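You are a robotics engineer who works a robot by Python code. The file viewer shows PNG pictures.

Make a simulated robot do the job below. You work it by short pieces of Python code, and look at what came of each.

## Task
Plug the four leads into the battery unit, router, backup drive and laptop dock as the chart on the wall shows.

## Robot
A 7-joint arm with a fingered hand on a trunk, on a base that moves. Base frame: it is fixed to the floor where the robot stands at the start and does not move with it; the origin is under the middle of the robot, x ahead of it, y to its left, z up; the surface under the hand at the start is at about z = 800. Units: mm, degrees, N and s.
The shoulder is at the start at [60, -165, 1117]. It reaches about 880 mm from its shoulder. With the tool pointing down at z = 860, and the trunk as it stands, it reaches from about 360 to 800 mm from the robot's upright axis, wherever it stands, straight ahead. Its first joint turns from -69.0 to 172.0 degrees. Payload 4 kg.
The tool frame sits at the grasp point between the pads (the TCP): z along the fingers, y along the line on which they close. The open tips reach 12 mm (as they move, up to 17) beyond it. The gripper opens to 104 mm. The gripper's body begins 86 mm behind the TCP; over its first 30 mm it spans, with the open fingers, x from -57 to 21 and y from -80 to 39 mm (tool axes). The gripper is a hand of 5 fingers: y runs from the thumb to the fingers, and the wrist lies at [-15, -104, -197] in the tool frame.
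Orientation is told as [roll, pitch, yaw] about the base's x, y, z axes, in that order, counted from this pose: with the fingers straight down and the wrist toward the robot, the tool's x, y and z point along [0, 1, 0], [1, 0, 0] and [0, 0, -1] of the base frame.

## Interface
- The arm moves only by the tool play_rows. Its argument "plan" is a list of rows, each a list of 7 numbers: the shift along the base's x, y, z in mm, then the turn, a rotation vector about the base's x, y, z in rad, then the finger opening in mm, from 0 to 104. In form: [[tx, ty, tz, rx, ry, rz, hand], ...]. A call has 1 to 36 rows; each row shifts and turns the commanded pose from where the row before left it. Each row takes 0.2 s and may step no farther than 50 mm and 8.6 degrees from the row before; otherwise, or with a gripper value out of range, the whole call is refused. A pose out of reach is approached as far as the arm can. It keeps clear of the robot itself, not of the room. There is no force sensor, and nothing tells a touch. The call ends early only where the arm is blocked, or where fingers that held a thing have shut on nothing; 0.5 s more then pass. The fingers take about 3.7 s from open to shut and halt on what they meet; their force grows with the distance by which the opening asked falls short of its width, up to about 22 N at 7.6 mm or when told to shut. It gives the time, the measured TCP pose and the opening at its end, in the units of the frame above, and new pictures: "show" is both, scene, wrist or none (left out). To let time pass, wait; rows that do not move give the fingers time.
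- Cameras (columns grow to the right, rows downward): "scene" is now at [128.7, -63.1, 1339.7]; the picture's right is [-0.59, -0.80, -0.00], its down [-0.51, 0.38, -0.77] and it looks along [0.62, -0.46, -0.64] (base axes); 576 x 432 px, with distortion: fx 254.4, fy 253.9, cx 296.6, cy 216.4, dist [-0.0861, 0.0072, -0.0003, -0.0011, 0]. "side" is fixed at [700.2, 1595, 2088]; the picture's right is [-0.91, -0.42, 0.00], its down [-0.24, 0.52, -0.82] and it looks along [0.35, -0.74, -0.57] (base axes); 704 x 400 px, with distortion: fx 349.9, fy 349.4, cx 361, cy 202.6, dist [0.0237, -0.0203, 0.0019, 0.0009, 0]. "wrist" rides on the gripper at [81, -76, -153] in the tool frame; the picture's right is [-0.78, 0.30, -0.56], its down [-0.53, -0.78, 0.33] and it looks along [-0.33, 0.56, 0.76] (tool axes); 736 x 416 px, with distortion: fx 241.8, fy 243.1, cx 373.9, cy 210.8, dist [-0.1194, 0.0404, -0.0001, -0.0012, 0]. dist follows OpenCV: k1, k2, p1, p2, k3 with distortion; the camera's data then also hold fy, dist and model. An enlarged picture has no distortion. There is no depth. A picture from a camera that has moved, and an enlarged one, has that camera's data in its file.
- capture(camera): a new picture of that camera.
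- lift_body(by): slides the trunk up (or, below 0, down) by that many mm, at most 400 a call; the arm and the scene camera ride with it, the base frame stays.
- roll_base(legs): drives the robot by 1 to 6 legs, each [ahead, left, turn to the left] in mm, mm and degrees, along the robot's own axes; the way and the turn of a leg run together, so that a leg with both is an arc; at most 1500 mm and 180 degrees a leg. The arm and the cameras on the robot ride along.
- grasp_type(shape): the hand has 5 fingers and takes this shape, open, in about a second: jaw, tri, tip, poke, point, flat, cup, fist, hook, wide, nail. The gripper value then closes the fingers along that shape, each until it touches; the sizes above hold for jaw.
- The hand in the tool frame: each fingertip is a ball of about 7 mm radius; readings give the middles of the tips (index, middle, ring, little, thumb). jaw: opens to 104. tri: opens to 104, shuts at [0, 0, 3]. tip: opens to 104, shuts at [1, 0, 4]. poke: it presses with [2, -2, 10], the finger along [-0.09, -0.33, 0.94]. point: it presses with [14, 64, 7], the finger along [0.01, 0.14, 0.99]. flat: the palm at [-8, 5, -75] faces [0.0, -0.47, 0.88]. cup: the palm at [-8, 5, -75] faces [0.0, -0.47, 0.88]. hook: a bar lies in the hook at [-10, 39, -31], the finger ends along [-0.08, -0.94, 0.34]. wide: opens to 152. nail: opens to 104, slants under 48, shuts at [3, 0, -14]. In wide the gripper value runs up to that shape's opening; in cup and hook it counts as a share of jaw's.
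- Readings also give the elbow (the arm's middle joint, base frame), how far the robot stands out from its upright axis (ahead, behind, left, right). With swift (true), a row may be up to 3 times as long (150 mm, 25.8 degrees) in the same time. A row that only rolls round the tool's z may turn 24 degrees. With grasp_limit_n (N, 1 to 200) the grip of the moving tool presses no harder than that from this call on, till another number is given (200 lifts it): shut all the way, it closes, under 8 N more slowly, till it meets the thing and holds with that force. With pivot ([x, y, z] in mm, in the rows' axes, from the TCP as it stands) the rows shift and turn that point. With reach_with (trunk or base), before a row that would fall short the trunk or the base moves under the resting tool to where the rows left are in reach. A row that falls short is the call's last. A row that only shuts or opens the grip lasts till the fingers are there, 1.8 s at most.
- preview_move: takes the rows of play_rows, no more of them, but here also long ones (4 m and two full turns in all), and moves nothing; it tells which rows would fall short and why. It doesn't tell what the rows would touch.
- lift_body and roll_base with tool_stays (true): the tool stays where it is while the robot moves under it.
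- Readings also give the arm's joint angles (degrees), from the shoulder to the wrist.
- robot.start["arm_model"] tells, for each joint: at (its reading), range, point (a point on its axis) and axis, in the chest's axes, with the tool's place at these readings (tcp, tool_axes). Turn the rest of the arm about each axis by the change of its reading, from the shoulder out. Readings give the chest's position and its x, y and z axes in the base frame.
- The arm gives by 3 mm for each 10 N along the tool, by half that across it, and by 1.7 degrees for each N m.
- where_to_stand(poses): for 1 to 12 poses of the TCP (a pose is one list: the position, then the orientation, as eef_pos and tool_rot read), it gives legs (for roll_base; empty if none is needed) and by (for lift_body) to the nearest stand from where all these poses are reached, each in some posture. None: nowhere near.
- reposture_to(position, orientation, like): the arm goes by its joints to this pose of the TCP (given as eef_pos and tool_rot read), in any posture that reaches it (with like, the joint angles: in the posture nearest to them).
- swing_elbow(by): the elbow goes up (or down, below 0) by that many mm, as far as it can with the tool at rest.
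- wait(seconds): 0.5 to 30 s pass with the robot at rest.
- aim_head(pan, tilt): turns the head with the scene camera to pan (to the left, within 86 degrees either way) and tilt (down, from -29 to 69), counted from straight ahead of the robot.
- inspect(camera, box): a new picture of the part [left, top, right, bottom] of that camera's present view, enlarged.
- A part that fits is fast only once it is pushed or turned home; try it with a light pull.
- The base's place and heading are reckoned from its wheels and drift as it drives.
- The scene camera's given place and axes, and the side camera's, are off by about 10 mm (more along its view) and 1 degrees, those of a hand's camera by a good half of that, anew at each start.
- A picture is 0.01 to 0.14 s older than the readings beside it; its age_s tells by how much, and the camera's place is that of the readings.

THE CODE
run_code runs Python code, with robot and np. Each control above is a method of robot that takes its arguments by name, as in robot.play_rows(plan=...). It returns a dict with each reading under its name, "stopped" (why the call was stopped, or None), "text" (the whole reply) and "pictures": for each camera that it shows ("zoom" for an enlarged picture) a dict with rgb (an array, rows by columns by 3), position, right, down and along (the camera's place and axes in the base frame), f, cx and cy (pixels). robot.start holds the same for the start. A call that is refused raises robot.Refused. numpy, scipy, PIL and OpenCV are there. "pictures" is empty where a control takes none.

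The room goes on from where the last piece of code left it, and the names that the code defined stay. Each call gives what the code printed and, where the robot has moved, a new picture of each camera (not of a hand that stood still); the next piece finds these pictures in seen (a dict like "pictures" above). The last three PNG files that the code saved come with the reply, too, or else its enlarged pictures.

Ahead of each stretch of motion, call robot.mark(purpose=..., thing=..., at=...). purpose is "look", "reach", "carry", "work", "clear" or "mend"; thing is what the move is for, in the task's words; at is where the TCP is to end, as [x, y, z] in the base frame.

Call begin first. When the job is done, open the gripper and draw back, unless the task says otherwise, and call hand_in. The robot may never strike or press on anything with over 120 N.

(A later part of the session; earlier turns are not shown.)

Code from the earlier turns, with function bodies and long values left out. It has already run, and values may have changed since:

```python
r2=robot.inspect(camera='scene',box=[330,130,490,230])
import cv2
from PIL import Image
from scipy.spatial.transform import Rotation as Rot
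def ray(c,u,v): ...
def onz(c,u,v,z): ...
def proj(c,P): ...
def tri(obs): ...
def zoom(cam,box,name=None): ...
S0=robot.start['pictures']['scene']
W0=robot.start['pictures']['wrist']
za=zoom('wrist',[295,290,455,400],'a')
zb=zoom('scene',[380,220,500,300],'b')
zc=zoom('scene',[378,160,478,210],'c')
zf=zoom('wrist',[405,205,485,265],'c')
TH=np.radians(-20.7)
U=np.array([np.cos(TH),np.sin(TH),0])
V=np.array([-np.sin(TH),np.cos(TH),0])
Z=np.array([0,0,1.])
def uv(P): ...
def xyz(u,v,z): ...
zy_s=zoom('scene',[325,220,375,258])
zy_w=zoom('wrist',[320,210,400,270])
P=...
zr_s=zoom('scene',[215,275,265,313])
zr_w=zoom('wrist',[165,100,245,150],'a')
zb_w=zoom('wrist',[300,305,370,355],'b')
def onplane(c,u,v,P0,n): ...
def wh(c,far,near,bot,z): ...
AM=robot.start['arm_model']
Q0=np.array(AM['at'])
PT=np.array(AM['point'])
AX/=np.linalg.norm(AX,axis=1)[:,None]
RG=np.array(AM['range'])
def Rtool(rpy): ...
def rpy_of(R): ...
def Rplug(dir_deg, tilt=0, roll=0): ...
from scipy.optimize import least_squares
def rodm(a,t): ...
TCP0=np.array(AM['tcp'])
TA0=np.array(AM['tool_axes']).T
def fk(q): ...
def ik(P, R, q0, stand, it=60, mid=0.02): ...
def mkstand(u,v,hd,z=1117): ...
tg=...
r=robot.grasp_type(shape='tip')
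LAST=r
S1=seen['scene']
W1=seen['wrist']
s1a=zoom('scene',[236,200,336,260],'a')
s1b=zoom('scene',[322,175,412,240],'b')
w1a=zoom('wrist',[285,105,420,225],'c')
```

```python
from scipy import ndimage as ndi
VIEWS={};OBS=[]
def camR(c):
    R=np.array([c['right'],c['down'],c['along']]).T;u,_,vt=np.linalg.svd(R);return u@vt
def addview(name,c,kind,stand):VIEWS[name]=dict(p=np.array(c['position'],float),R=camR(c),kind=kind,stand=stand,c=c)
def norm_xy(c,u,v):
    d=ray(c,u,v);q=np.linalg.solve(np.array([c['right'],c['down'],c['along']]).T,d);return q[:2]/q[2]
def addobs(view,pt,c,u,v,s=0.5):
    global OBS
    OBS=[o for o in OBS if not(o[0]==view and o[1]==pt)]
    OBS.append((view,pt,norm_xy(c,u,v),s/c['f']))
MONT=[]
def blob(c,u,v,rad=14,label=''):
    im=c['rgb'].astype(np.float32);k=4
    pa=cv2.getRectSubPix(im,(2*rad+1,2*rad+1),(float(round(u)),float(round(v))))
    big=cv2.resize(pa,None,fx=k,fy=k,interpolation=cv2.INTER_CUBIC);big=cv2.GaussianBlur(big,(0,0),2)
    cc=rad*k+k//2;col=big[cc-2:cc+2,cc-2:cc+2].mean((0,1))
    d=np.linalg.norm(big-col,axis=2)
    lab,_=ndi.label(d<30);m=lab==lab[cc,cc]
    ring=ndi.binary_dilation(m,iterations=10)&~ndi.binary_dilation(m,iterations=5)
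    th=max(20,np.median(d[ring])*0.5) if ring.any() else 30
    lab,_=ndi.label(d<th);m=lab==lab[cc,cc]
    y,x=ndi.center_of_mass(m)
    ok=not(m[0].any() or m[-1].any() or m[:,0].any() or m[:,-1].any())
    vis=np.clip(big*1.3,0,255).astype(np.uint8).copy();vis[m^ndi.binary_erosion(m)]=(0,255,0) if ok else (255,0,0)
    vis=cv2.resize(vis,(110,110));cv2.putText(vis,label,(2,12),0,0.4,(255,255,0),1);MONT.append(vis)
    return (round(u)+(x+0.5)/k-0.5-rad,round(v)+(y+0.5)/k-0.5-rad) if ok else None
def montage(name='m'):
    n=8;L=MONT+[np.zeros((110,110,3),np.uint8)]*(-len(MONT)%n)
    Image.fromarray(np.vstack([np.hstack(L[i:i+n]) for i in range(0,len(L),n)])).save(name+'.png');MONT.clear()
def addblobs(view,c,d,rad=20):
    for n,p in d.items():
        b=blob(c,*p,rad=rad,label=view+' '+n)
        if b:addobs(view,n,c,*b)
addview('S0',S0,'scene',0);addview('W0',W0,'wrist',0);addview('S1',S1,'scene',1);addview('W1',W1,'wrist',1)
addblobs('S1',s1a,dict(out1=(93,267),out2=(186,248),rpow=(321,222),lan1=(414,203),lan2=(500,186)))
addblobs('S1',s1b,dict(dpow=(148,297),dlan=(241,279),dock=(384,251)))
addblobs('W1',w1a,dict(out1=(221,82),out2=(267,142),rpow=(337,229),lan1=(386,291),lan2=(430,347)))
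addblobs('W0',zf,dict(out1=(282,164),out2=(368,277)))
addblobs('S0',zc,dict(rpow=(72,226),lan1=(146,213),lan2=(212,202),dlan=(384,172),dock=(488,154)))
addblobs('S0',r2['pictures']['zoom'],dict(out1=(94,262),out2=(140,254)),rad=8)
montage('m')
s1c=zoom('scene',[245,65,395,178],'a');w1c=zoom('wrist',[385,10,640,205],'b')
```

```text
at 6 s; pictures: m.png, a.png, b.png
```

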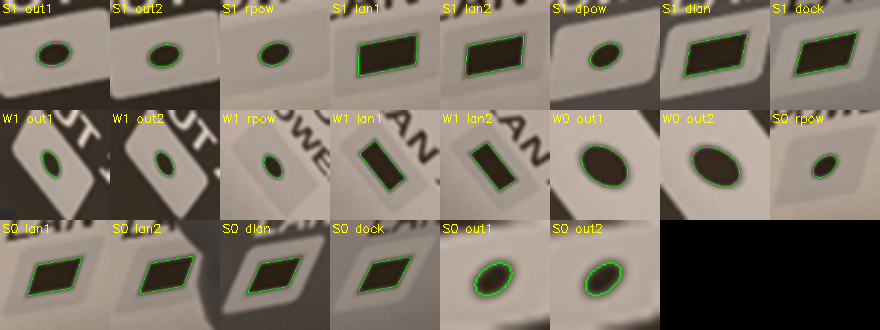

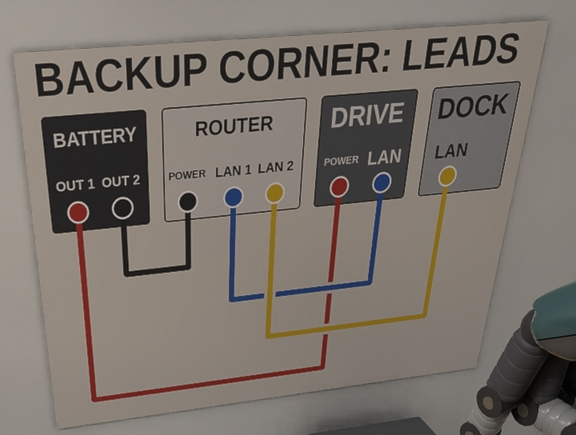

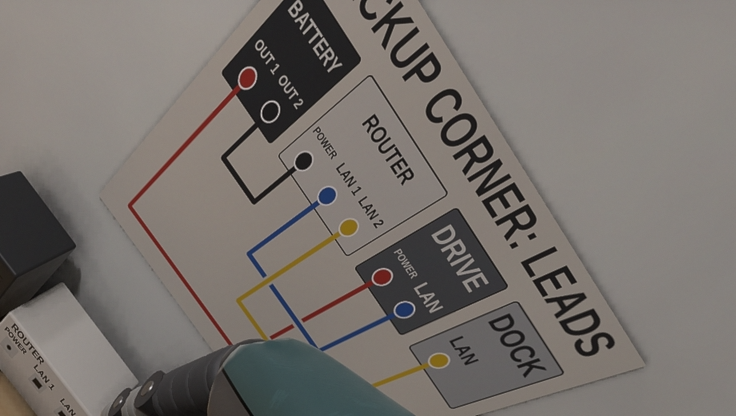

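```python
addblobs('S1',s1c,dict(c1=(78,212),c3=(188,201),c4=(233,197),c6=(339,187),c7=(381,182)),rad=16)
addblobs('W1',w1c,dict(c1=(247,77),c3=(303,160),c4=(327,195),c6=(381,276),c7=(404,309)),rad=16)
def cmask(im,col):
    im=cv2.GaussianBlur(im,(0,0),0.8).astype(float);R_,G_,B_=im[...,0],im[...,1],im[...,2]
    if col=='y':return (B_<0.42*G_)&(G_>0.62*R_)&(R_>70)
    if col=='b':return (B_>R_*1.25+8)
    if col=='r':return (G_<0.55*R_)&(R_>50)
    if col=='k':return im.max(2)<62
def plugblob(c,P,col,label=''):
    u,v=P if len(P)==2 else proj(c,P)
    s=c['f']/((onz(c,u,v,805)-c['position'])@c['along']) # px per mm
    m=cmask(c['rgb'],col).astype(np.uint8)
    m=ndi.binary_fill_holes(cv2.morphologyEx(m,cv2.MORPH_CLOSE,cv2.getStructuringElement(2,(int(2*s)|1,)*2))).astype(np.uint8)
    o=cv2.morphologyEx(m,cv2.MORPH_OPEN,cv2.getStructuringElement(2,(int(10*s)|1,)*2))
    lab,n=ndi.label(o)
    if n==0:return None
    cs=np.array(ndi.center_of_mass(o,lab,range(1,n+1)))[:,::-1];i=np.argmin(np.linalg.norm(cs-[u,v],axis=1));x,y=cs[i]
    vis=c['rgb'].copy();mm=lab==i+1;vis[mm^ndi.binary_erosion(mm)]=(0,255,0)
    vis=cv2.resize(cv2.getRectSubPix(vis,(int(56*s),)*2,(x,y)),(110,110),interpolation=cv2.INTER_AREA);cv2.putText(vis,label,(2,12),0,0.4,(255,255,255),1);MONT.append(vis)
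    return x,y,s
def addplug(view,name,c,P):
    o=plugblob(c,P,name[0],view+' '+name)
    if o:addobs(view,name,c,o[0],o[1],s=0.6*o[2])
addplug('S0','y1',zy_s,(198,190));addplug('S0','y2',zy_s,(346,242));addplug('W0','y1',zy_w,(335,148));addplug('W0','y2',zy_w,(335,282))
addplug('S0','r1',zr_s,(345,155));addplug('S0','r2',zr_s,(255,312));addplug('W0','r1',zr_w,(460,268));addplug('W0','r2',zr_w,(233,230))
addplug('S0','b1',zb,(94,226));addplug('S0','b2',zb,(115,281));addplug('W0','b1',zb_w,(445,160));addplug('W0','b2',zb_w,(295,270))
addplug('S0','k1',zb,(292,91));addplug('S0','k2',zb,(300,130));addplug('W0','k1',za,(548,283));addplug('W0','k2',za,(499,310))
zz=zoom('scene',[200,280,260,320]);addplug('S1','y1',zz,onz(S1,218,295,805));addplug('S1','y2',zz,onz(S1,229,300,805))
zz=zoom('scene',[240,320,300,365]);addplug('S1','b1',zz,onz(S1,266,333,805));addplug('S1','b2',zz,onz(S1,264,349,805))
zz=zoom('scene',[305,277,360,318]);addplug('S1','k1',zz,onz(S1,332,291,805));addplug('S1','k2',zz,onz(S1,330,303,805));s1k=zz
zz=zoom('scene',[65,342,120,385]);addplug('S1','r1',zz,onz(S1,96,356,805));addplug('S1','r2',zz,onz(S1,84,372,805))
zz=zoom('wrist',[165,95,270,155]);addplug('W1','y1',zz,onz(W1,217,115,805));addplug('W1','y2',zz,onz(W1,213,130,805))
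zz=zoom('wrist',[115,157,220,215]);addplug('W1','b1',zz,onz(W1,180,185,805));addplug('W1','b2',zz,onz(W1,153,190,805))
zz=zoom('wrist',[215,225,320,285]);addplug('W1','k1',zz,onz(W1,278,250,805));addplug('W1','k2',zz,onz(W1,258,252,805));w1k=zz
montage('m')
CAL={'wrist':np.zeros(6),'scene':np.zeros(6)};PTS={};STAND={};CUR=1;VOFF={}
def corr(c,kind,off=None):
    R=camR(c);o=CAL[kind];d=dict(c);d['position']=np.array(c['position'])+R@o[:3];R=R@Rot.from_rotvec(np.radians(o[3:])).as_matrix()
    if off is not None:d['position']=d['position']+off[:3];R=Rot.from_rotvec(np.radians(off[3:])).as_matrix()@R
    d['right'],d['down'],d['along']=R.T;return d
def bundle(verbose=True,sv=(0.4,0.06)):
    from collections import Counter
    cnt=Counter(o[1] for o in OBS);obs=[o for o in OBS if cnt[o[1]]>=2]
    pn=sorted({o[1] for o in obs});vn=sorted({o[0] for o in obs});sn=sorted({VIEWS[v]['stand'] for v in vn}-{CUR})
    X0=[]
    for p in pn:
        A=np.zeros((3,3));b=np.zeros(3)
        for o in obs:
            if o[1]==p:
                w=VIEWS[o[0]];d=w['R']@np.r_[o[2],1];d/=np.linalg.norm(d);M=np.eye(3)-np.outer(d,d);A+=M;b+=M@w['p']
        X0.append(PTS.get(p,np.linalg.solve(A+1e-9*np.eye(3),b)))
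    iv=np.array([vn.index(o[0]) for o in obs]);ip=np.array([pn.index(o[1]) for o in obs]);xy=np.array([o[2] for o in obs]);sg=np.array([o[3] for o in obs])
    ns,nv=len(sn),len(vn)
    def un(x):return x[:6],x[6:12],x[12:12+3*ns].reshape(-1,3),x[12+3*ns:12+3*ns+6*nv].reshape(-1,6),x[12+3*ns+6*nv:].reshape(-1,3)
    def res(x):
        w,s,st,vo,X=un(x);Ps=[];Rs=[];Rc={'wrist':Rot.from_rotvec(np.radians(w[3:])).as_matrix(),'scene':Rot.from_rotvec(np.radians(s[3:])).as_matrix()}
        Rv=Rot.from_rotvec(np.radians(vo[:,3:])).as_matrix()
        for i,v in enumerate(vn):
            W=VIEWS[v];o=w if W['kind']=='wrist' else s
            p=W['p']+W['R']@o[:3]+vo[i,:3];R=Rv[i]@W['R']@Rc[W['kind']]
            if W['stand']!=CUR:
                t=st[sn.index(W['stand'])];Q=rodm(Z,np.radians(t[2]));c0=np.array([0,-200,0]);p=Q@(p-c0)+c0+[t[0],t[1],0];R=Q@R
            Ps.append(p);Rs.append(R)
        q=np.einsum('ni,nij->nj',X[ip]-np.array(Ps)[iv],np.array(Rs)[iv])
        return np.r_[((q[:,:2]/q[:,2:]-xy)/sg[:,None]).ravel(),w/[4,4,6,.5,.5,.5],s/[7,7,10,.8,.8,.8],(st/[6,6,.6]).ravel(),(vo/np.repeat(sv,3)).ravel()]
    sol=least_squares(res,np.r_[np.zeros(12+3*ns+6*nv),np.ravel(X0)],loss='soft_l1',f_scale=3,x_scale='jac')
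    w,s,st,vo,X=un(sol.x);sd=un(np.sqrt(np.diag(np.linalg.inv(sol.jac.T@sol.jac))))
    CAL['wrist'],CAL['scene']=w,s
    for i,p in enumerate(pn):PTS[p]=X[i]
    for i,v in enumerate(vn):VOFF[v]=vo[i]
    e=np.linalg.norm(sol.fun[:2*len(obs)].reshape(-1,2),axis=1)
    with np.printoptions(precision=2):
        print('wrist',w,sd[0]);print('scene',s,sd[1]);print('stands',st,'rms %.2f'%np.sqrt((e**2).mean()),[(o[0],o[1],round(x,1)) for o,x in zip(obs,e) if x>3])
        if verbose:
            for i,v in enumerate(vn):print(v,vo[i])
    for i,p in enumerate(pn):
        if p[0]!='c':print(p,uv(X[i]),sd[4][i])
bundle()
```

```text
wrist [-0.59 -3.61  2.21  0.12 -0.27 -0.01] [3.57 3.84 5.29 0.37 0.35 0.32]
scene [12.01  2.73 -6.   -0.02  0.61  0.66] [4.42 3.93 5.98 0.4  0.34 0.31]
stands [[ 2.26 -1.04 -0.13]] rms 1.90 [('S1', 'k1', np.float64(4.3)), ('W1', 'k1', np.float64(5.1)), ('W1', 'k2', np.float64(12.2))]
S0 [ 0.05  0.07  0.02  0.01 -0.01 -0.03]
S1 [-0.09 -0.09 -0.02 -0.01  0.01  0.03]
W0 [-0.04 -0.07 -0.05 -0.01  0.03  0.04]
W1 [ 0.08  0.09  0.05  0.01 -0.02 -0.04]
b1 [ 466.9 -410.3  818.8] [6.4 5.1 8.1]
b2 [ 428.4 -398.1  818.5] [6.2 5.2 8. ]
dlan [ 754.  -803.9  858.7] [7.7 6.1 9.1]
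dock [ 752.6 -892.6  858.8] [7.6 6.9 9.4]
k1 [ 528.1 -618.6  812.9] [6.3 4.4 8.7]
k2 [ 495.5 -597.1  811.8] [6.2 4.3 8.6]
lan1 [ 756.8 -613.2  858.6] [7.9 5.  8.7]
lan2 [ 756.1 -665.1  858.6] [7.8 5.2 8.8]
out1 [ 760.  -427.5  858. ] [8.4 5.2 8.3]
out2 [ 759.2 -479.5  858.2] [8.2 5.  8.4]
r1 [515.8  -2.5 818.3] [8.4 8.9 7.5]
r2 [483.5  20.8 818.1] [8.3 9.2 7.4]
rpow [ 757.7 -557.3  858.4] [8.  5.  8.6]
y1 [ 609.2 -303.8  819.1] [7.7 5.8 8.1]
y2 [ 580.7 -331.3  818.7] [7.3 5.6 8.1]
at 6 s; pictures: m.png
```

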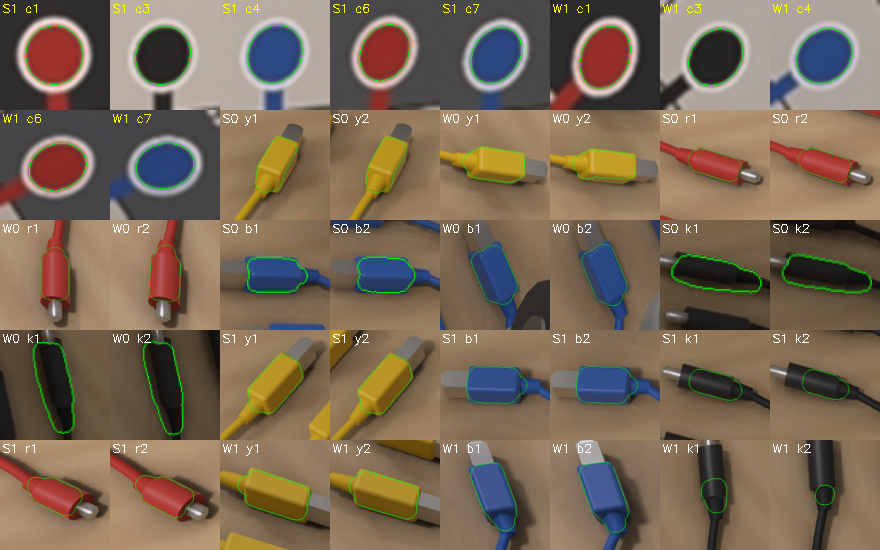

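```python
OBS=[o for o in OBS if o[1][0]!='k']
s1k=zoom('scene',[315,282,350,310],'a');w1k=zoom('wrist',[240,232,300,270],'b')
```

```text
at 6 s; pictures: a.png, b.png
```

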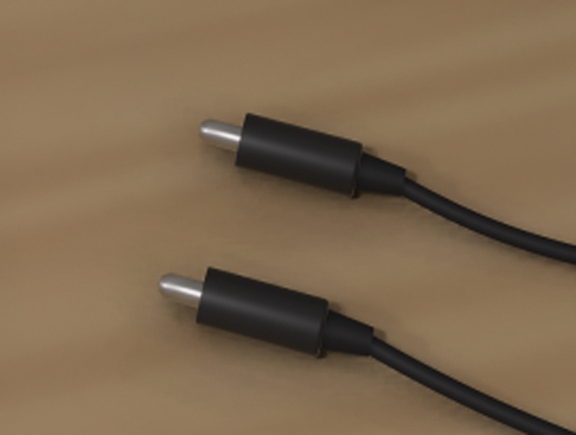

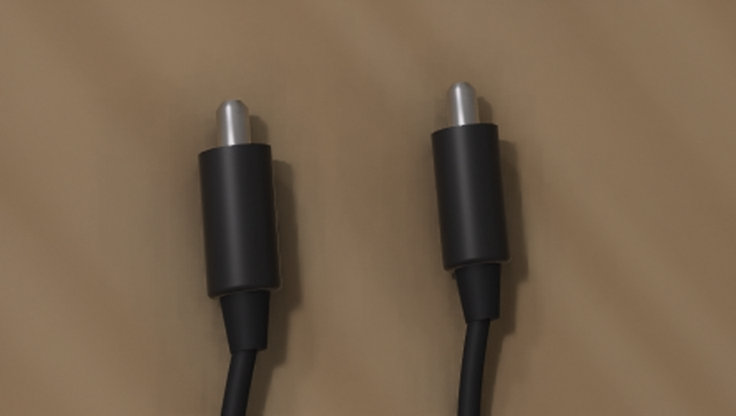

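```python
cw=corr(w1k,'wrist');cs=corr(s1k,'scene')
for n,a,b in [('k1',((465,129),(477,263),(461,82)),((242,139),(357,168),(200,129))),('k2',((235,149),(244,290),(232,100)),((202,295),(323,326),(159,285)))]:
    for c,pp in ((cw,a),(cs,b)):
        F,B,T=[uv(onz(c,*p,817.5)) for p in pp];print(n,(F+B)/2,'len %.1f pin %.1f dir %.1f'%(np.linalg.norm(F-B),np.linalg.norm(T-F),np.degrees(np.arctan2(*(T-B)[1::-1]))))
print('dia',np.linalg.norm(onz(cw,438,200,817.5)-onz(cw,504,195,817.5)))
def pose():return np.array(LAST['eef_pos'],float),Rtool(LAST['tool_rot'])
GRIP=104.
def mkrows(wps,step=35,ang=7.5,P0=None,R0=None,smooth=True):
    P,R=pose()
    if P0 is not None:P,R=P0,R0
    Ps=[P]+[np.array(w[0],float) for w in wps];Rs=[R]+[w[1] for w in wps];Gs=[GRIP]
    for w in wps:Gs.append(w[2] if len(w)>2 and w[2] is not None else Gs[-1])
    sts=[w[3] if len(w)>3 else step for w in wps]
    L=[max(np.linalg.norm(Ps[i+1]-Ps[i])/sts[i],np.degrees(Rot.from_matrix(Rs[i+1]@Rs[i].T).magnitude())/ang,0.05) for i in range(len(wps))]
    T=np.r_[0,np.cumsum(L)];n=int(np.ceil(T[-1]))
    w=np.ones(n)
    if smooth and T[-1]>1.5:w=np.r_[.35,.7,np.ones(max(0,n-2)),.7,.3]
    s=np.r_[0,np.cumsum(w)]/w.sum()*T[-1];s[-1]=T[-1]
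    from scipy.spatial.transform import Slerp
    RR=Slerp(T,Rot.from_matrix(Rs))(np.clip(s,0,T[-1]));PP=np.array([np.interp(s,T,np.array(Ps)[:,k]) for k in range(3)]).T;GG=np.interp(s,T,Gs)
    return [[float(x) for x in np.r_[PP[i+1]-PP[i],(RR[i+1]*RR[i].inv()).as_rotvec(),GG[i+1]]] for i in range(len(s)-1)]
def state():
    P,R=pose();print('t',LAST['t'],'stopped',LAST['stopped'],'uvz',uv(P),'rot',LAST['tool_rot'],'gap',LAST['finger_gap'],'tips',LAST['fingertips'][0],LAST['fingertips'][4],'q',LAST['joint angles'],'elbow',uv(np.array(LAST['elbow'])),'base',LAST['robot x, y, heading'],'chest',LAST['chest position'])
def play(rows,**kw):
    global LAST,GRIP
    for i in range(0,len(rows),36):
        LAST=robot.play_rows(plan=rows[i:i+36],**kw);GRIP=rows[i:i+36][-1][6]
        if LAST['stopped']:print(LAST['text']);break
    state()
def go(wps,step=35,ang=7.5,**kw):
    play(mkrows(wps,step,ang),**kw);P,R=pose()
    with np.printoptions(precision=2):print(' err',uv(P-wps[-1][0]),uv(np.degrees(Rot.from_matrix(R@wps[-1][1].T).as_rotvec())))
def prev(wps,step=35,ang=7.5):
    rows=mkrows(wps,step,ang);print(len(rows),robot.preview_move(plan=rows[:36])['text'])
K1=(onz(cw,465,129,817.5)+onz(cw,477,263,817.5))/2
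prev([(K1+[0,0,110],Rplug(65,25),28)])
```

```text
k1 [ 530.8 -611.5  817.5] len 25.6 pin 9.2 dir 55.3
k1 [ 530.3 -612.1  817.5] len 25.5 pin 9.4 dir 56.6
k2 [ 497.9 -589.1  817.5] len 25.6 pin 9.1 dir 55.3
k2 [ 497.3 -589.6  817.5] len 25.7 pin 9.2 dir 57.2
dia 11.899780042288835
10 every row is in reach
fingertips at the last pose, as now bent (base frame): [[320.0, -800.0, 925.0], [257.0, -774.0, 963.0], [242.0, -784.0, 963.0], [231.0, -792.0, 963.0], [238.0, -716.0, 926.0]]
at 6 s; pictures: scene, wrist, side
```

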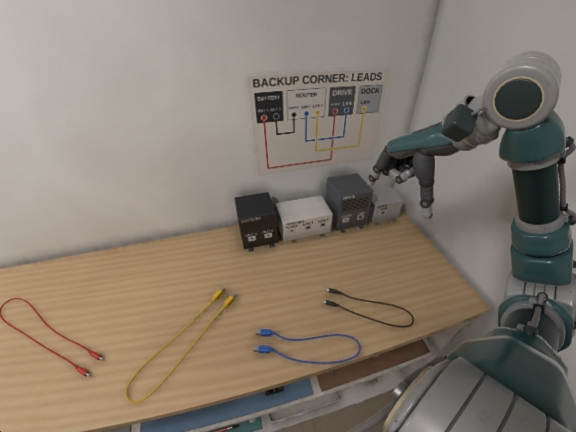

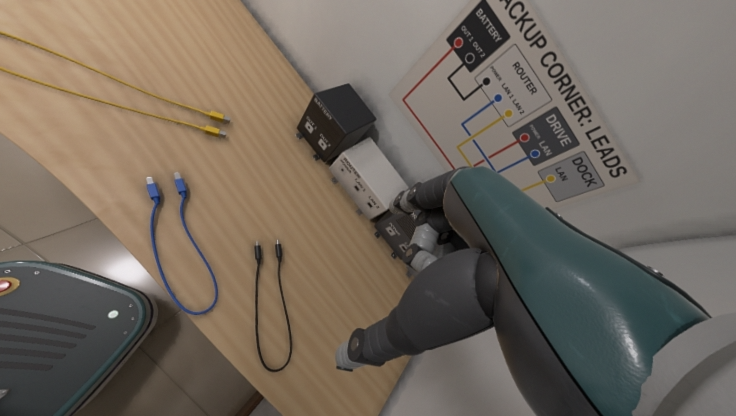

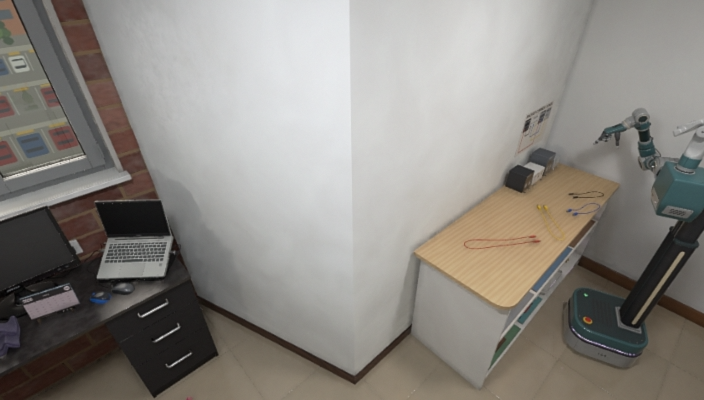

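```python
robot.mark(purpose='reach',thing='black lead, first plug',at=[float(x) for x in K1])
go([(K1+[0,0,80],Rplug(56,25),28)],step=28)
```

```text
t 9.2 stopped None uvz [ 529.2 -612.1  898.7] rot [24.9, 0.0, -54.6] gap 28.2 tips [0.3, 20.9, 4.4] [-0.7, -21.4, 2.8] q [-26.3, 30.5, 35.1, 134.8, 27.4, -78.0, 60.5] elbow [ 113.3 -720.8  931.4] base [-96.4, -368.9, -0.0] chest [-95.1, -370.7, 1199.3]
 err [-1.53 -0.66  1.2 ] [-0.08  0.06  0.1 ]
at 9 s; pictures: scene, wrist, side
```

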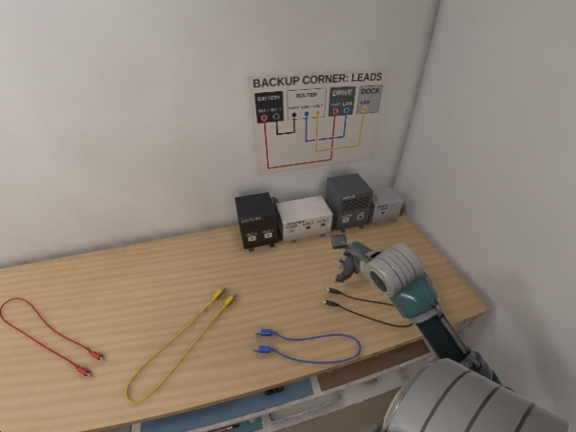

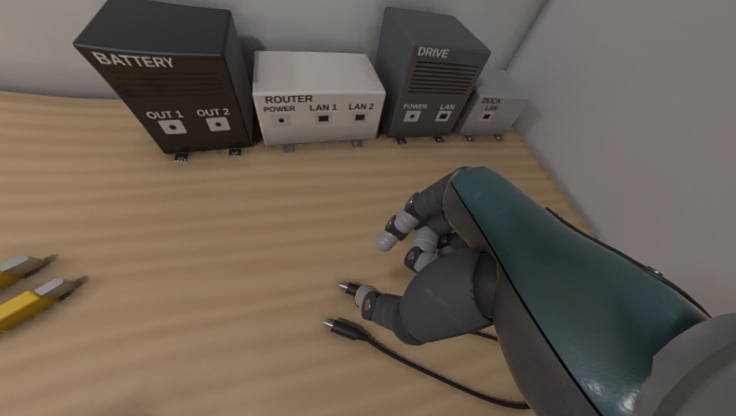

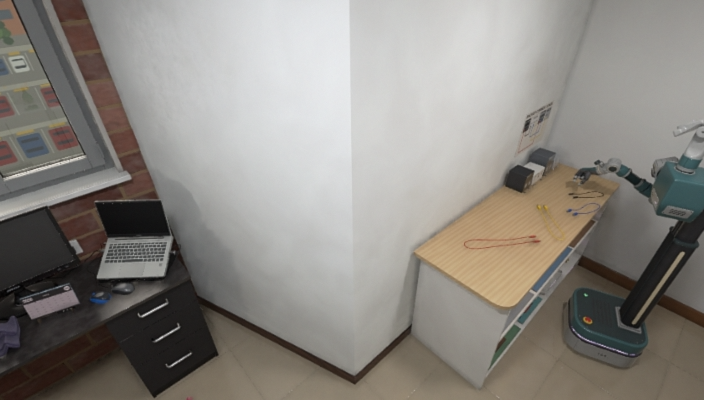

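```python
def zoomat(cam,P,half=30,name=None):
    c=corr(seen[cam],cam) if cam!='side' else seen[cam];u,v=proj(c,P);H,W=seen[cam]['rgb'].shape[:2];hw=half*W/H
    return zoom(cam,[max(0,u-hw),max(0,v-half),min(W,u+hw),min(H,v+half)],name)
def autosock(view,cam,groups,half=40):
    for g in groups:
        z=zoomat(cam,np.mean([PTS[n] for n in g],0),half);c=corr(z,cam)
        for n in g:
            u,v=proj(c,PTS[n]);s=c['f']/((PTS[n]-c['position'])@c['along'])
            gr=z['rgb'].astype(np.float32).mean(2)
            sc=cv2.GaussianBlur(gr,(0,0),1.3*s)-cv2.morphologyEx(cv2.GaussianBlur(gr,(0,0),0.5*s),cv2.MORPH_CLOSE,cv2.getStructuringElement(2,(int(13*s)|1,)*2))
            yy,xx=np.indices(gr.shape);sc[(xx-u)**2+(yy-v)**2>(7*s)**2]=1e3
            y,x=np.unravel_index(np.argmin(sc),sc.shape)
            b=blob(z,x,y,rad=int(13*s),label=view+' '+n)
            if b:addobs(view,n,z,*b,s=max(0.5,0.12*s))
W2=seen['wrist'];addview('W2',W2,'wrist',1);addview('S2',seen['scene'],'scene',1)
autosock('W2','wrist',[['out1','out2'],['rpow','lan1','lan2'],['dpow','dlan','dock']])
autosock('S2','scene',[['out1','out2','rpow','lan1'],['lan2','dpow','dlan','dock']],half=36)
montage('m')
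w2k=zoom('wrist',[300,225,440,345],'a')
s2k=zoom('scene',[315,245,375,312],'b')
print(pose(),LAST['fingertips'])
P,R=pose()
for i in (0,4):print(proj(corr(w2k,'wrist'),P+R@LAST['fingertips'][i]),proj(corr(s2k,'scene'),P+R@LAST['fingertips'][i]))
```

```text
Traceback (most recent call last):
  File "code18", line 17, in <module>
    autosock('W2','wrist',[['out1','out2'],['rpow','lan1','lan2'],['dpow','dlan','dock']])
    ~~~~~~~~^^^^^^^^^^^^^^^^^^^^^^^^^^^^^^^^^^^^^^^^^^^^^^^^^^^^^^^^^^^^^^^^^^^^^^^^^^^^^^
  File "code18", line 7, in autosock
    z=zoomat(cam,np.mean([PTS[n] for n in g],0),half);c=corr(z,cam)
                          ~~~^^^
KeyError: 'dpow'
at 9 s; pictures: 049_zoom.png, 050_zoom.png
```

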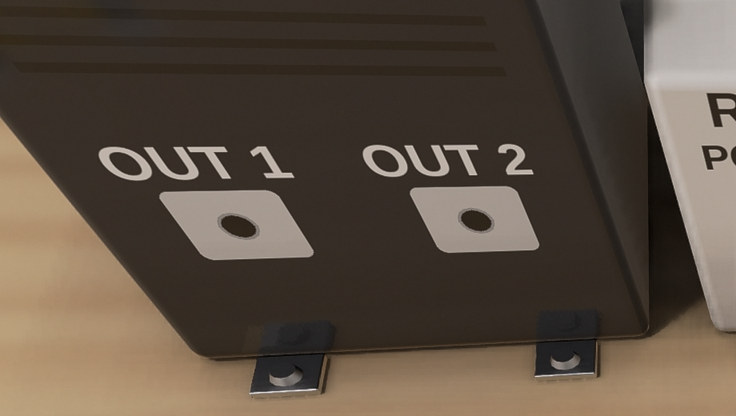

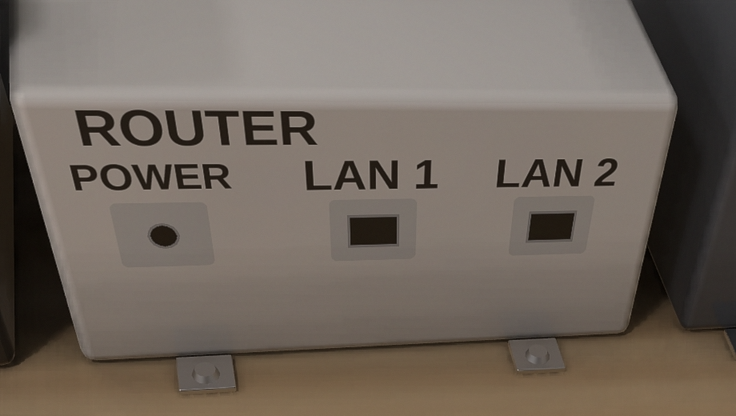

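```python
PTS['dpow']=PTS['dlan']+52*V
autosock('W2','wrist',[['dpow','dlan','dock']])
autosock('S2','scene',[['out1','out2','rpow','lan1'],['lan2','dpow','dlan','dock']],half=36)
montage('m')
w2k=zoom('wrist',[300,225,440,345],'a')
s2k=zoom('scene',[315,245,375,312],'b')
print(pose(),LAST['fingertips'])
P,R=pose()
for i in (0,4):print(proj(corr(w2k,'wrist'),P+R@LAST['fingertips'][i]),proj(corr(s2k,'scene'),P+R@LAST['fingertips'][i]))
bundle()
```

```text
(array([ 278.7, -759.7,  898.7]), array([[ 0.7,  0.6,  0.3],
       [ 0.5, -0.8,  0.2],
       [ 0.4,  0. , -0.9]])) [[0.3, 20.9, 4.4], [-8.7, -3.2, -47.3], [-24.7, -7.2, -55.4], [-36.7, -7.8, -61.9], [-0.7, -21.4, 2.8]]
[405.2  54.3] [235.4 145. ]
[358.1 218.5] [220.6 225.9]
wrist [ 0.06 -7.46  3.36  0.08 -0.49 -0.06] [1.98 1.81 4.94 0.21 0.19 0.29]
scene [ 8.46 -0.01 -3.91 -0.21  0.6   0.57] [3.14 2.94 4.83 0.18 0.24 0.27]
stands [[ 1.76 -1.58 -0.15]] rms 0.47 []
S0 [ 0.07 -0.05 -0.01  0.01 -0.   -0.03]
S1 [-0.06 -0.02  0.   -0.   -0.01  0.01]
S2 [-0.02  0.04  0.01 -0.    0.01  0.01]
W0 [-0.06  0.04 -0.02 -0.01  0.01  0.03]
W1 [ 0.09  0.02  0.03  0.01 -0.01 -0.03]
W2 [-0.01 -0.04 -0.01  0.   -0.    0.  ]
b1 [ 468.1 -407.4  820.2] [2.9 1.7 4.8]
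b2 [ 429.7 -395.2  820. ] [2.9 1.8 4.8]
dlan [ 755.4 -799.8  858.7] [2.4 2.1 4.8]
dock [ 754.1 -888.3  858.9] [2.6 2.3 4.9]
dpow [ 756.5 -744.2  858.4] [2.6 2.4 5. ]
lan1 [ 758.1 -609.6  858.5] [2.3 1.8 4.8]
lan2 [ 757.4 -661.4  858.5] [2.3 1.8 4.8]
out1 [ 760.9 -424.3  858.1] [2.7 1.9 4.7]
out2 [ 760.1 -476.1  858.2] [2.6 1.8 4.7]
r1 [516.5  -0.7 819.8] [4.9 2.5 5.1]
r2 [484.2  22.4 819.9] [5.  2.7 5.1]
rpow [ 758.9 -553.8  858.4] [2.4 1.8 4.8]
y1 [ 609.9 -300.9  820.1] [3.3 1.8 4.9]
y2 [ 581.5 -328.4  819.7] [3.2 1.7 4.8]
at 9 s; pictures: m.png, a.png, b.png
```

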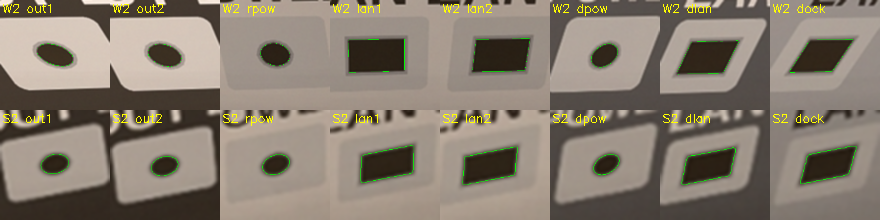

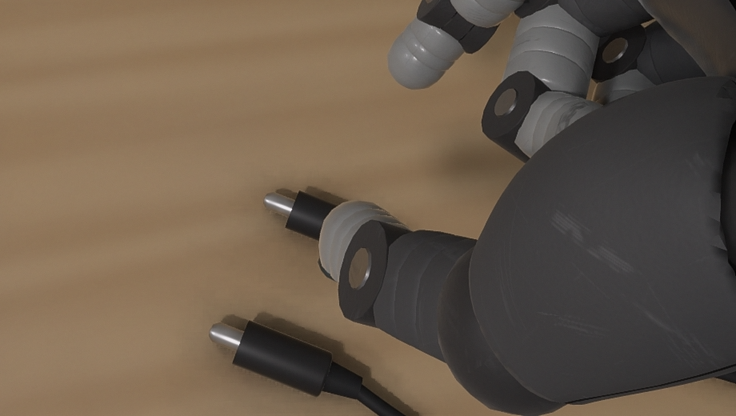

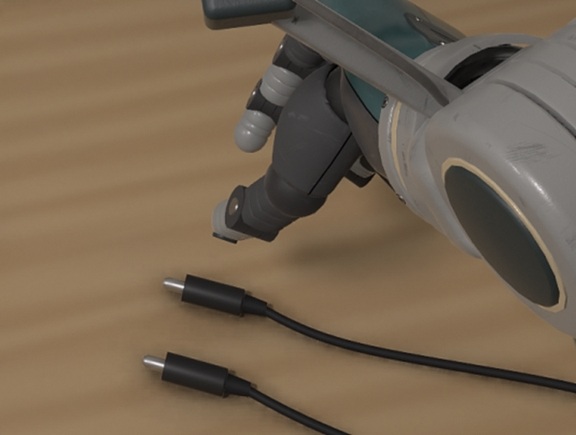

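```python
P,R=pose()
w2f=zoom('wrist',[362,225,412,255],'a')
s2f=zoom('scene',[330,258,358,286],'b')
d2f=zoomat('side',P,12,'c')
for i in (0,4):print(proj(corr(w2f,'wrist'),P+R@LAST['fingertips'][i]),proj(corr(s2f,'scene'),P+R@LAST['fingertips'][i]))
print(w2f['f'],s2f['f'])
```

```text
[290.5 288. ] [219.7 167.2]
[ 97.4 962.7] [191.  328.4]
3229.8 3169.1
at 9 s; pictures: a.png, b.png, c.png
```

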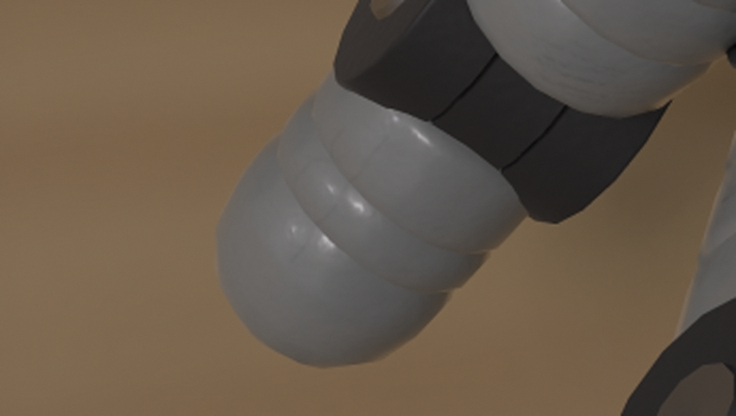

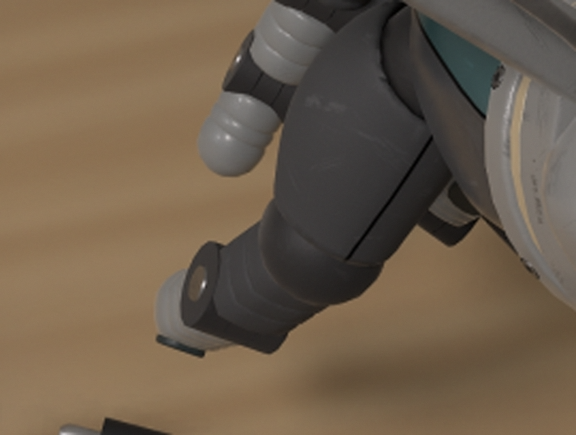

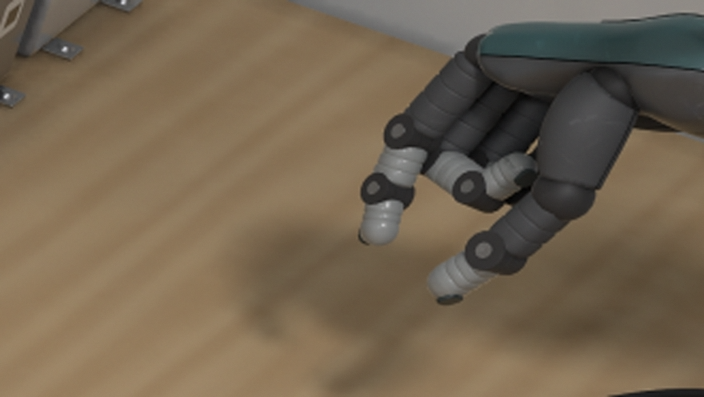

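```python
FIX={}
def bundle(verbose=True,sv=(0.4,0.06),show=None):
    from collections import Counter
    cnt=Counter(o[1] for o in OBS);obs=[o for o in OBS if cnt[o[1]]>=2 or o[1] in FIX]
    pn=sorted({o[1] for o in obs});vn=sorted({o[0] for o in obs});sn=sorted({VIEWS[v]['stand'] for v in vn}-{CUR})
    X0=[]
    for p in pn:
        A=np.zeros((3,3));b=np.zeros(3)
        for o in obs:
            if o[1]==p:
                w=VIEWS[o[0]];d=w['R']@np.r_[o[2],1];d/=np.linalg.norm(d);M=np.eye(3)-np.outer(d,d);A+=M;b+=M@w['p']
        X0.append(FIX[p][0] if p in FIX else PTS.get(p,np.linalg.solve(A+1e-9*np.eye(3),b)))
    fi=[i for i,p in enumerate(pn) if p in FIX];fX=np.array([FIX[pn[i]][0] for i in fi]);fS=np.array([FIX[pn[i]][1] for i in fi])[:,None]
    iv=np.array([vn.index(o[0]) for o in obs]);ip=np.array([pn.index(o[1]) for o in obs]);xy=np.array([o[2] for o in obs]);sg=np.array([o[3] for o in obs])
    ns,nv=len(sn),len(vn)
    def un(x):return x[:6],x[6:12],x[12:12+3*ns].reshape(-1,3),x[12+3*ns:12+3*ns+6*nv].reshape(-1,6),x[12+3*ns+6*nv:].reshape(-1,3)
    def res(x):
        w,s,st,vo,X=un(x);Ps=[];Rs=[];Rc={'wrist':Rot.from_rotvec(np.radians(w[3:])).as_matrix(),'scene':Rot.from_rotvec(np.radians(s[3:])).as_matrix()}
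        Rv=Rot.from_rotvec(np.radians(vo[:,3:])).as_matrix()
        for i,v in enumerate(vn):
            W=VIEWS[v];o=w if W['kind']=='wrist' else s
            p=W['p']+W['R']@o[:3]+vo[i,:3];R=Rv[i]@W['R']@Rc[W['kind']]
            if W['stand']!=CUR:
                t=st[sn.index(W['stand'])];Q=rodm(Z,np.radians(t[2]));c0=np.array([0,-200,0]);p=Q@(p-c0)+c0+[t[0],t[1],0];R=Q@R
            Ps.append(p);Rs.append(R)
        q=np.einsum('ni,nij->nj',X[ip]-np.array(Ps)[iv],np.array(Rs)[iv])
        return np.r_[((q[:,:2]/q[:,2:]-xy)/sg[:,None]).ravel(),w/[4,4,6,.5,.5,.5],s/[7,7,10,.8,.8,.8],(st/[6,6,.6]).ravel(),(vo/np.repeat(sv,3)).ravel(),((X[fi]-fX)/fS).ravel()]
    sol=least_squares(res,np.r_[CAL['wrist'],CAL['scene'],np.zeros(3*ns+6*nv),np.ravel(X0)],loss='soft_l1',f_scale=3,x_scale='jac')
    w,s,st,vo,X=un(sol.x);sd=un(np.sqrt(np.diag(np.linalg.inv(sol.jac.T@sol.jac))))
    CAL['wrist'],CAL['scene']=w,s
    for i,p in enumerate(pn):PTS[p]=X[i]
    for i,v in enumerate(vn):VOFF[v]=vo[i]
    e=np.linalg.norm(sol.fun[:2*len(obs)].reshape(-1,2),axis=1)
    with np.printoptions(precision=2):
        print('wrist',w,sd[0]);print('scene',s,sd[1]);print('stands',st,'rms %.2f'%np.sqrt((e**2).mean()),[(o[0],o[1],round(float(x),1)) for o,x in zip(obs,e) if x>3])
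        if verbose:
            for i,v in enumerate(vn):print(v,vo[i])
    for i,p in enumerate(pn):
        if (p[0]!='c' and show is None) or (show and p in show):print(p,uv(X[i]),sd[4][i],uv(X[i]-FIX[p][0]) if p in FIX else '')
FIX['f2']=(P+R@LAST['fingertips'][0],0.6)
addobs('W2','f2',w2f,330,254,3);addobs('S2','f2',s2f,228,147,1.5)
FIX['f0']=(np.array(robot.start['eef_pos'])+Rtool(robot.start['tool_rot'])@robot.start['fingertips'][0],0.8)
addobs('W0','f0',zf,210,106,4);addobs('S0','f0',r2['pictures']['zoom'],128,237,1.5)
for n,a,b,c,d in [('k1t',(461,84),(201,129),(264,199),(163,284)),('k2t',(232,102),(160,285),(209,331),(143,360))]:
    addobs('W1',n,w1k,*a,2);addobs('S1',n,s1k,*b,1.5);addobs('W2',n,w2k,*c,1.5);addobs('S2',n,s2k,*d,1)
bundle()
```

```text
wrist [-3.73 -8.12 -0.08 -0.04 -0.28 -0.26] [0.93 0.9  2.26 0.13 0.13 0.22]
scene [  6.08   4.64 -12.98   0.01   0.5    0.48] [1.93 1.73 2.91 0.16 0.17 0.19]
stands [[ 3.49  6.65 -0.18]] rms 3.63 [('W0', 'f0', 28.8), ('S0', 'f0', 14.7)]
S0 [-0.23 -0.21 -0.04 -0.01  0.06 -0.05]
S1 [ 0.1   0.14  0.02  0.01 -0.03  0.02]
S2 [ 0.1   0.07  0.02  0.01 -0.02  0.03]
W0 [ 0.25  0.24 -0.24 -0.06  0.01  0.01]
W1 [-0.14  0.62  1.16  0.11 -0.17  0.03]
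W2 [-0.39 -0.19 -1.18  0.08  0.11  0.02]
b1 [ 466.2 -401.9  814.2] [1.4 1.2 1.9] 
b2 [ 427.1 -389.6  813.8] [1.5 1.3 1.9] 
dlan [ 756.6 -798.3  857.1] [1.5 1.7 2.3] 
dock [ 755.  -887.3  857.9] [1.7 1.9 2.4] 
dpow [ 757.1 -741.8  857.1] [1.8 2.1 2.6] 
f0 [ 490.8 -276.5 1077.8] [0.8 2.3 0.8] [  4.8 -12.7   0.5]
f2 [ 548.4 -621.8  895.1] [0.6 0.5 0.6] [0.7 0.2 0.3]
k1t [ 544.1 -587.7  812.2] [0.9 1.  1.9] 
k2t [ 510.2 -564.9  813. ] [0.9 1.  1.8] 
lan1 [ 760.4 -606.5  855.3] [1.2 1.3 2.1] 
lan2 [ 759.5 -658.9  855.7] [1.2 1.3 2.1] 
out1 [ 763.4 -418.5  854. ] [1.3 1.5 1.9] 
out2 [ 762.5 -471.1  854.4] [1.2 1.4 2. ] 
r1 [515.2  12.2 812.1] [2.8 2.6 2.5] 
r2 [482.5  35.8 811.8] [2.9 2.7 2.5] 
rpow [ 761.3 -550.   854.9] [1.2 1.3 2. ] 
y1 [ 610.3 -293.4  814.1] [1.6 1.5 2.1] 
y2 [ 581.4 -321.4  813.8] [1.5 1.4 2. ]
at 9 s; pictures: none, as the robot has not moved
```

```python
OBS=[o for o in OBS if o[1]!='f0'];FIX.pop('f0')
bundle()
Ps,Rs=np.array(robot.start['eef_pos']),Rtool(robot.start['tool_rot'])
print([proj(corr(zf,'wrist'),Ps+Rs@t) for t in robot.start['fingertips']])
print(proj(corr(za,'wrist'),Ps+Rs@robot.start['fingertips'][4]))
P,R=pose()
for i in (0,4):print(proj(corr(w2f,'wrist'),P+R@LAST['fingertips'][i]),proj(corr(w2k,'wrist'),P+R@LAST['fingertips'][i]),proj(corr(s2f,'scene'),P+R@LAST['fingertips'][i]))
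```

```text
wrist [-1.7  -5.03 11.48  0.16 -0.62 -0.11] [0.95 1.15 2.9  0.16 0.16 0.27]
scene [ 8.88  4.11  3.1  -0.27  0.51  0.52] [2.46 1.7  3.15 0.16 0.22 0.25]
stands [[ 1.17 -0.81 -0.15]] rms 0.57 []
S0 [ 0.06 -0.13  0.03 -0.01 -0.   -0.04]
S1 [-0.08  0.09 -0.02  0.   -0.01  0.01]
S2 [ 0.    0.02 -0.02  0.    0.01  0.02]
W0 [-0.06  0.13  0.09 -0.   -0.01  0.04]
W1 [ 0.08  0.25  0.04  0.04 -0.01 -0.04]
W2 [-0.2  -0.17 -0.3  -0.    0.04  0.01]
b1 [ 470.1 -407.4  812.1] [1.5 1.4 2.2] 
b2 [ 431.6 -395.3  812. ] [1.5 1.5 2.2] 
dlan [ 758.2 -799.5  850.2] [1.8 1.6 2.6] 
dock [ 757.  -888.   850.3] [2.2 1.8 2.7] 
dpow [ 758.9 -743.8  850.1] [1.9 2.  2.9] 
f2 [ 548.3 -622.3  895.2] [0.6 0.6 0.6] [ 0.6 -0.3  0.4]
k1t [ 546.9 -590.5  808.8] [0.9 1.1 2.2] 
k2t [ 513.6 -568.2  809.5] [0.9 1.2 2.1] 
lan1 [ 760.7 -609.3  849.9] [1.2 1.2 2.5] 
lan2 [ 760.  -661.1  850. ] [1.3 1.2 2.5] 
out1 [ 763.1 -424.   849.6] [1.3 1.4 2.4] 
out2 [ 762.5 -475.8  849.6] [1.2 1.3 2.4] 
r1 [517.8  -0.6 811.9] [3.5 2.2 2.8] 
r2 [485.6  22.5 812. ] [3.6 2.3 2.8] 
rpow [ 761.4 -553.6  849.8] [1.1 1.2 2.5] 
y1 [ 611.7 -300.7  812.1] [1.9 1.3 2.4] 
y2 [ 583.4 -328.3  811.7] [1.7 1.3 2.4] 
[array([ -8.2, -21.5]), array([90.9, 48.9]), array([203.6, 105.2]), array([389.4, 138.1]), array([-305. , 1024.7])]
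[272.6 223.1]
[330.3 271.3] [415.6  65.7] [227.9 151.5]
[132.  976.1] [366.4 240.7] [198.8 313.9]
at 9 s; pictures: none, as the robot has not moved
```

```python
d2=zoomat('side',P-[0,0,45],12)
def draw(c,pts,name,k=1):
    im=cv2.resize(c['rgb'],None,fx=k,fy=k,interpolation=cv2.INTER_CUBIC) if k!=1 else c['rgb'].copy()
    for p in pts:
        u,v=proj(c,p) if len(p)==3 else p;cv2.drawMarker(im,(int(round((u+.5)*k-.5)),int(round((v+.5)*k-.5))),(0,255,0),cv2.MARKER_CROSS,7,1)
    Image.fromarray(im).save(name+'.png')
pp=[PTS['k1t'],PTS['k2t'],P+R@LAST['fingertips'][0],P+R@LAST['fingertips'][4]]
draw(d2,[],'a',2);print([proj(d2,p)*2+.5 for p in pp],2*d2['f']/np.linalg.norm(P-d2['position']))
```

```text
[array([533.3, 598.6]), array([654.9, 696.6]), array([718.1, 205. ]), array([858.7, 302.1])] 4.021767965121687
at 9 s; pictures: a.png
```

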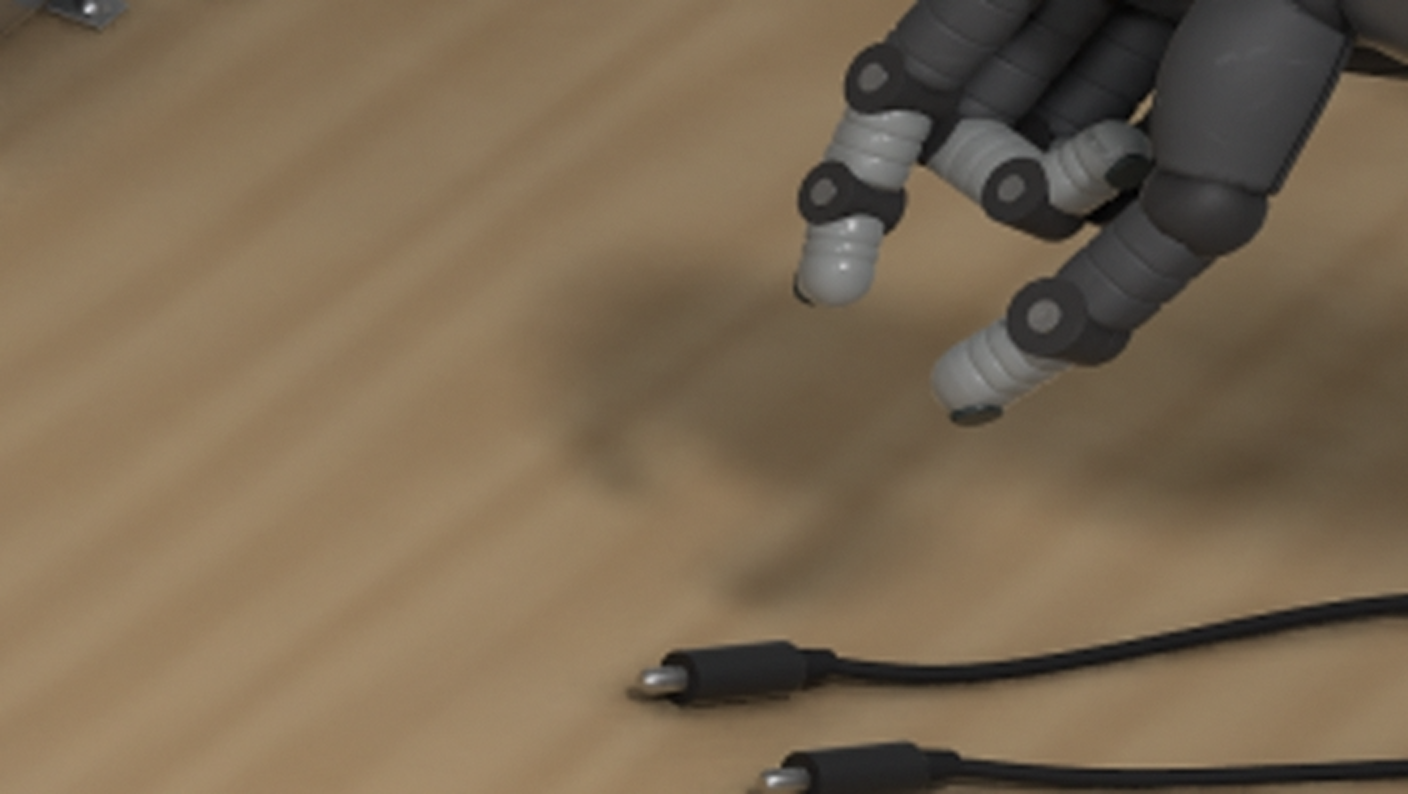

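```python
def dirv(d):return np.cos(np.radians(d))*U+np.sin(np.radians(d))*V
for c,pp in ((corr(w1k,'wrist'),((465,129),(477,263),(461,82))),(corr(s1k,'scene'),((242,139),(357,168),(200,129))),(corr(s2k,'scene'),((185,288),(244,303),(162,284)))):
    F,B,T=[uv(onz(c,*p,808)) for p in pp];print((F+B)/2,T,'len %.1f pin %.1f dir %.1f'%(np.linalg.norm(F-B),np.linalg.norm(T-F),np.degrees(np.arctan2(*(T-B)[1::-1]))))
T=onz(corr(w2k,'wrist'),264,199,808);print(uv(T))
K1=T-22.3*dirv(56);print(uv(K1))
GP=np.array([0,0,3.5])
Rg=Rplug(56,25)
go([(K1-Rg@GP+[0,0,15],Rg,28)],step=25)
w3=zoom('wrist',[320,225,440,320],'a');s3=zoomat('scene',K1,16,'b')
d3=zoom('side',[553,183,595,207]);draw(d3,[],'c',2)
P,R=pose();pp=[PTS['k1t'],PTS['k2t'],P+R@LAST['fingertips'][0],P+R@LAST['fingertips'][4]];print([proj(d3,p)*2+.5 for p in pp])
```

```text
[ 535.1 -608.9  808. ] [ 547.6 -590.7  808. ] len 25.7 pin 9.2 dir 55.5
[ 535.6 -609.7  808. ] [ 547.7 -591.1  808. ] len 25.5 pin 9.4 dir 56.9
[ 534.9 -610.   808. ] [ 546.9 -590.3  808. ] len 26.0 pin 10.1 dir 58.0
[ 547.4 -590.   808. ]
[ 535.  -608.5  808. ]
t 10.6 stopped None uvz [ 533.8 -609.8  826.2] rot [24.9, -0.1, -55.0] gap 28.2 tips [0.3, 20.9, 4.4] [-0.7, -21.4, 2.8] q [-27.5, 24.3, 28.8, 126.9, 20.1, -66.3, 57.8] elbow [  87.  -691.7  917.5] base [-96.4, -369.0, -0.0] chest [-95.1, -370.5, 1199.3]
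 err [-0.33 -0.1   0.03] [-0.14 -0.03 -0.3 ]
[array([411.7, 294. ]), array([533.3, 392. ]), array([458.1, 181.1]), array([592.6, 281. ])]
at 11 s; pictures: scene, wrist, side, a.png, b.png, c.png
```

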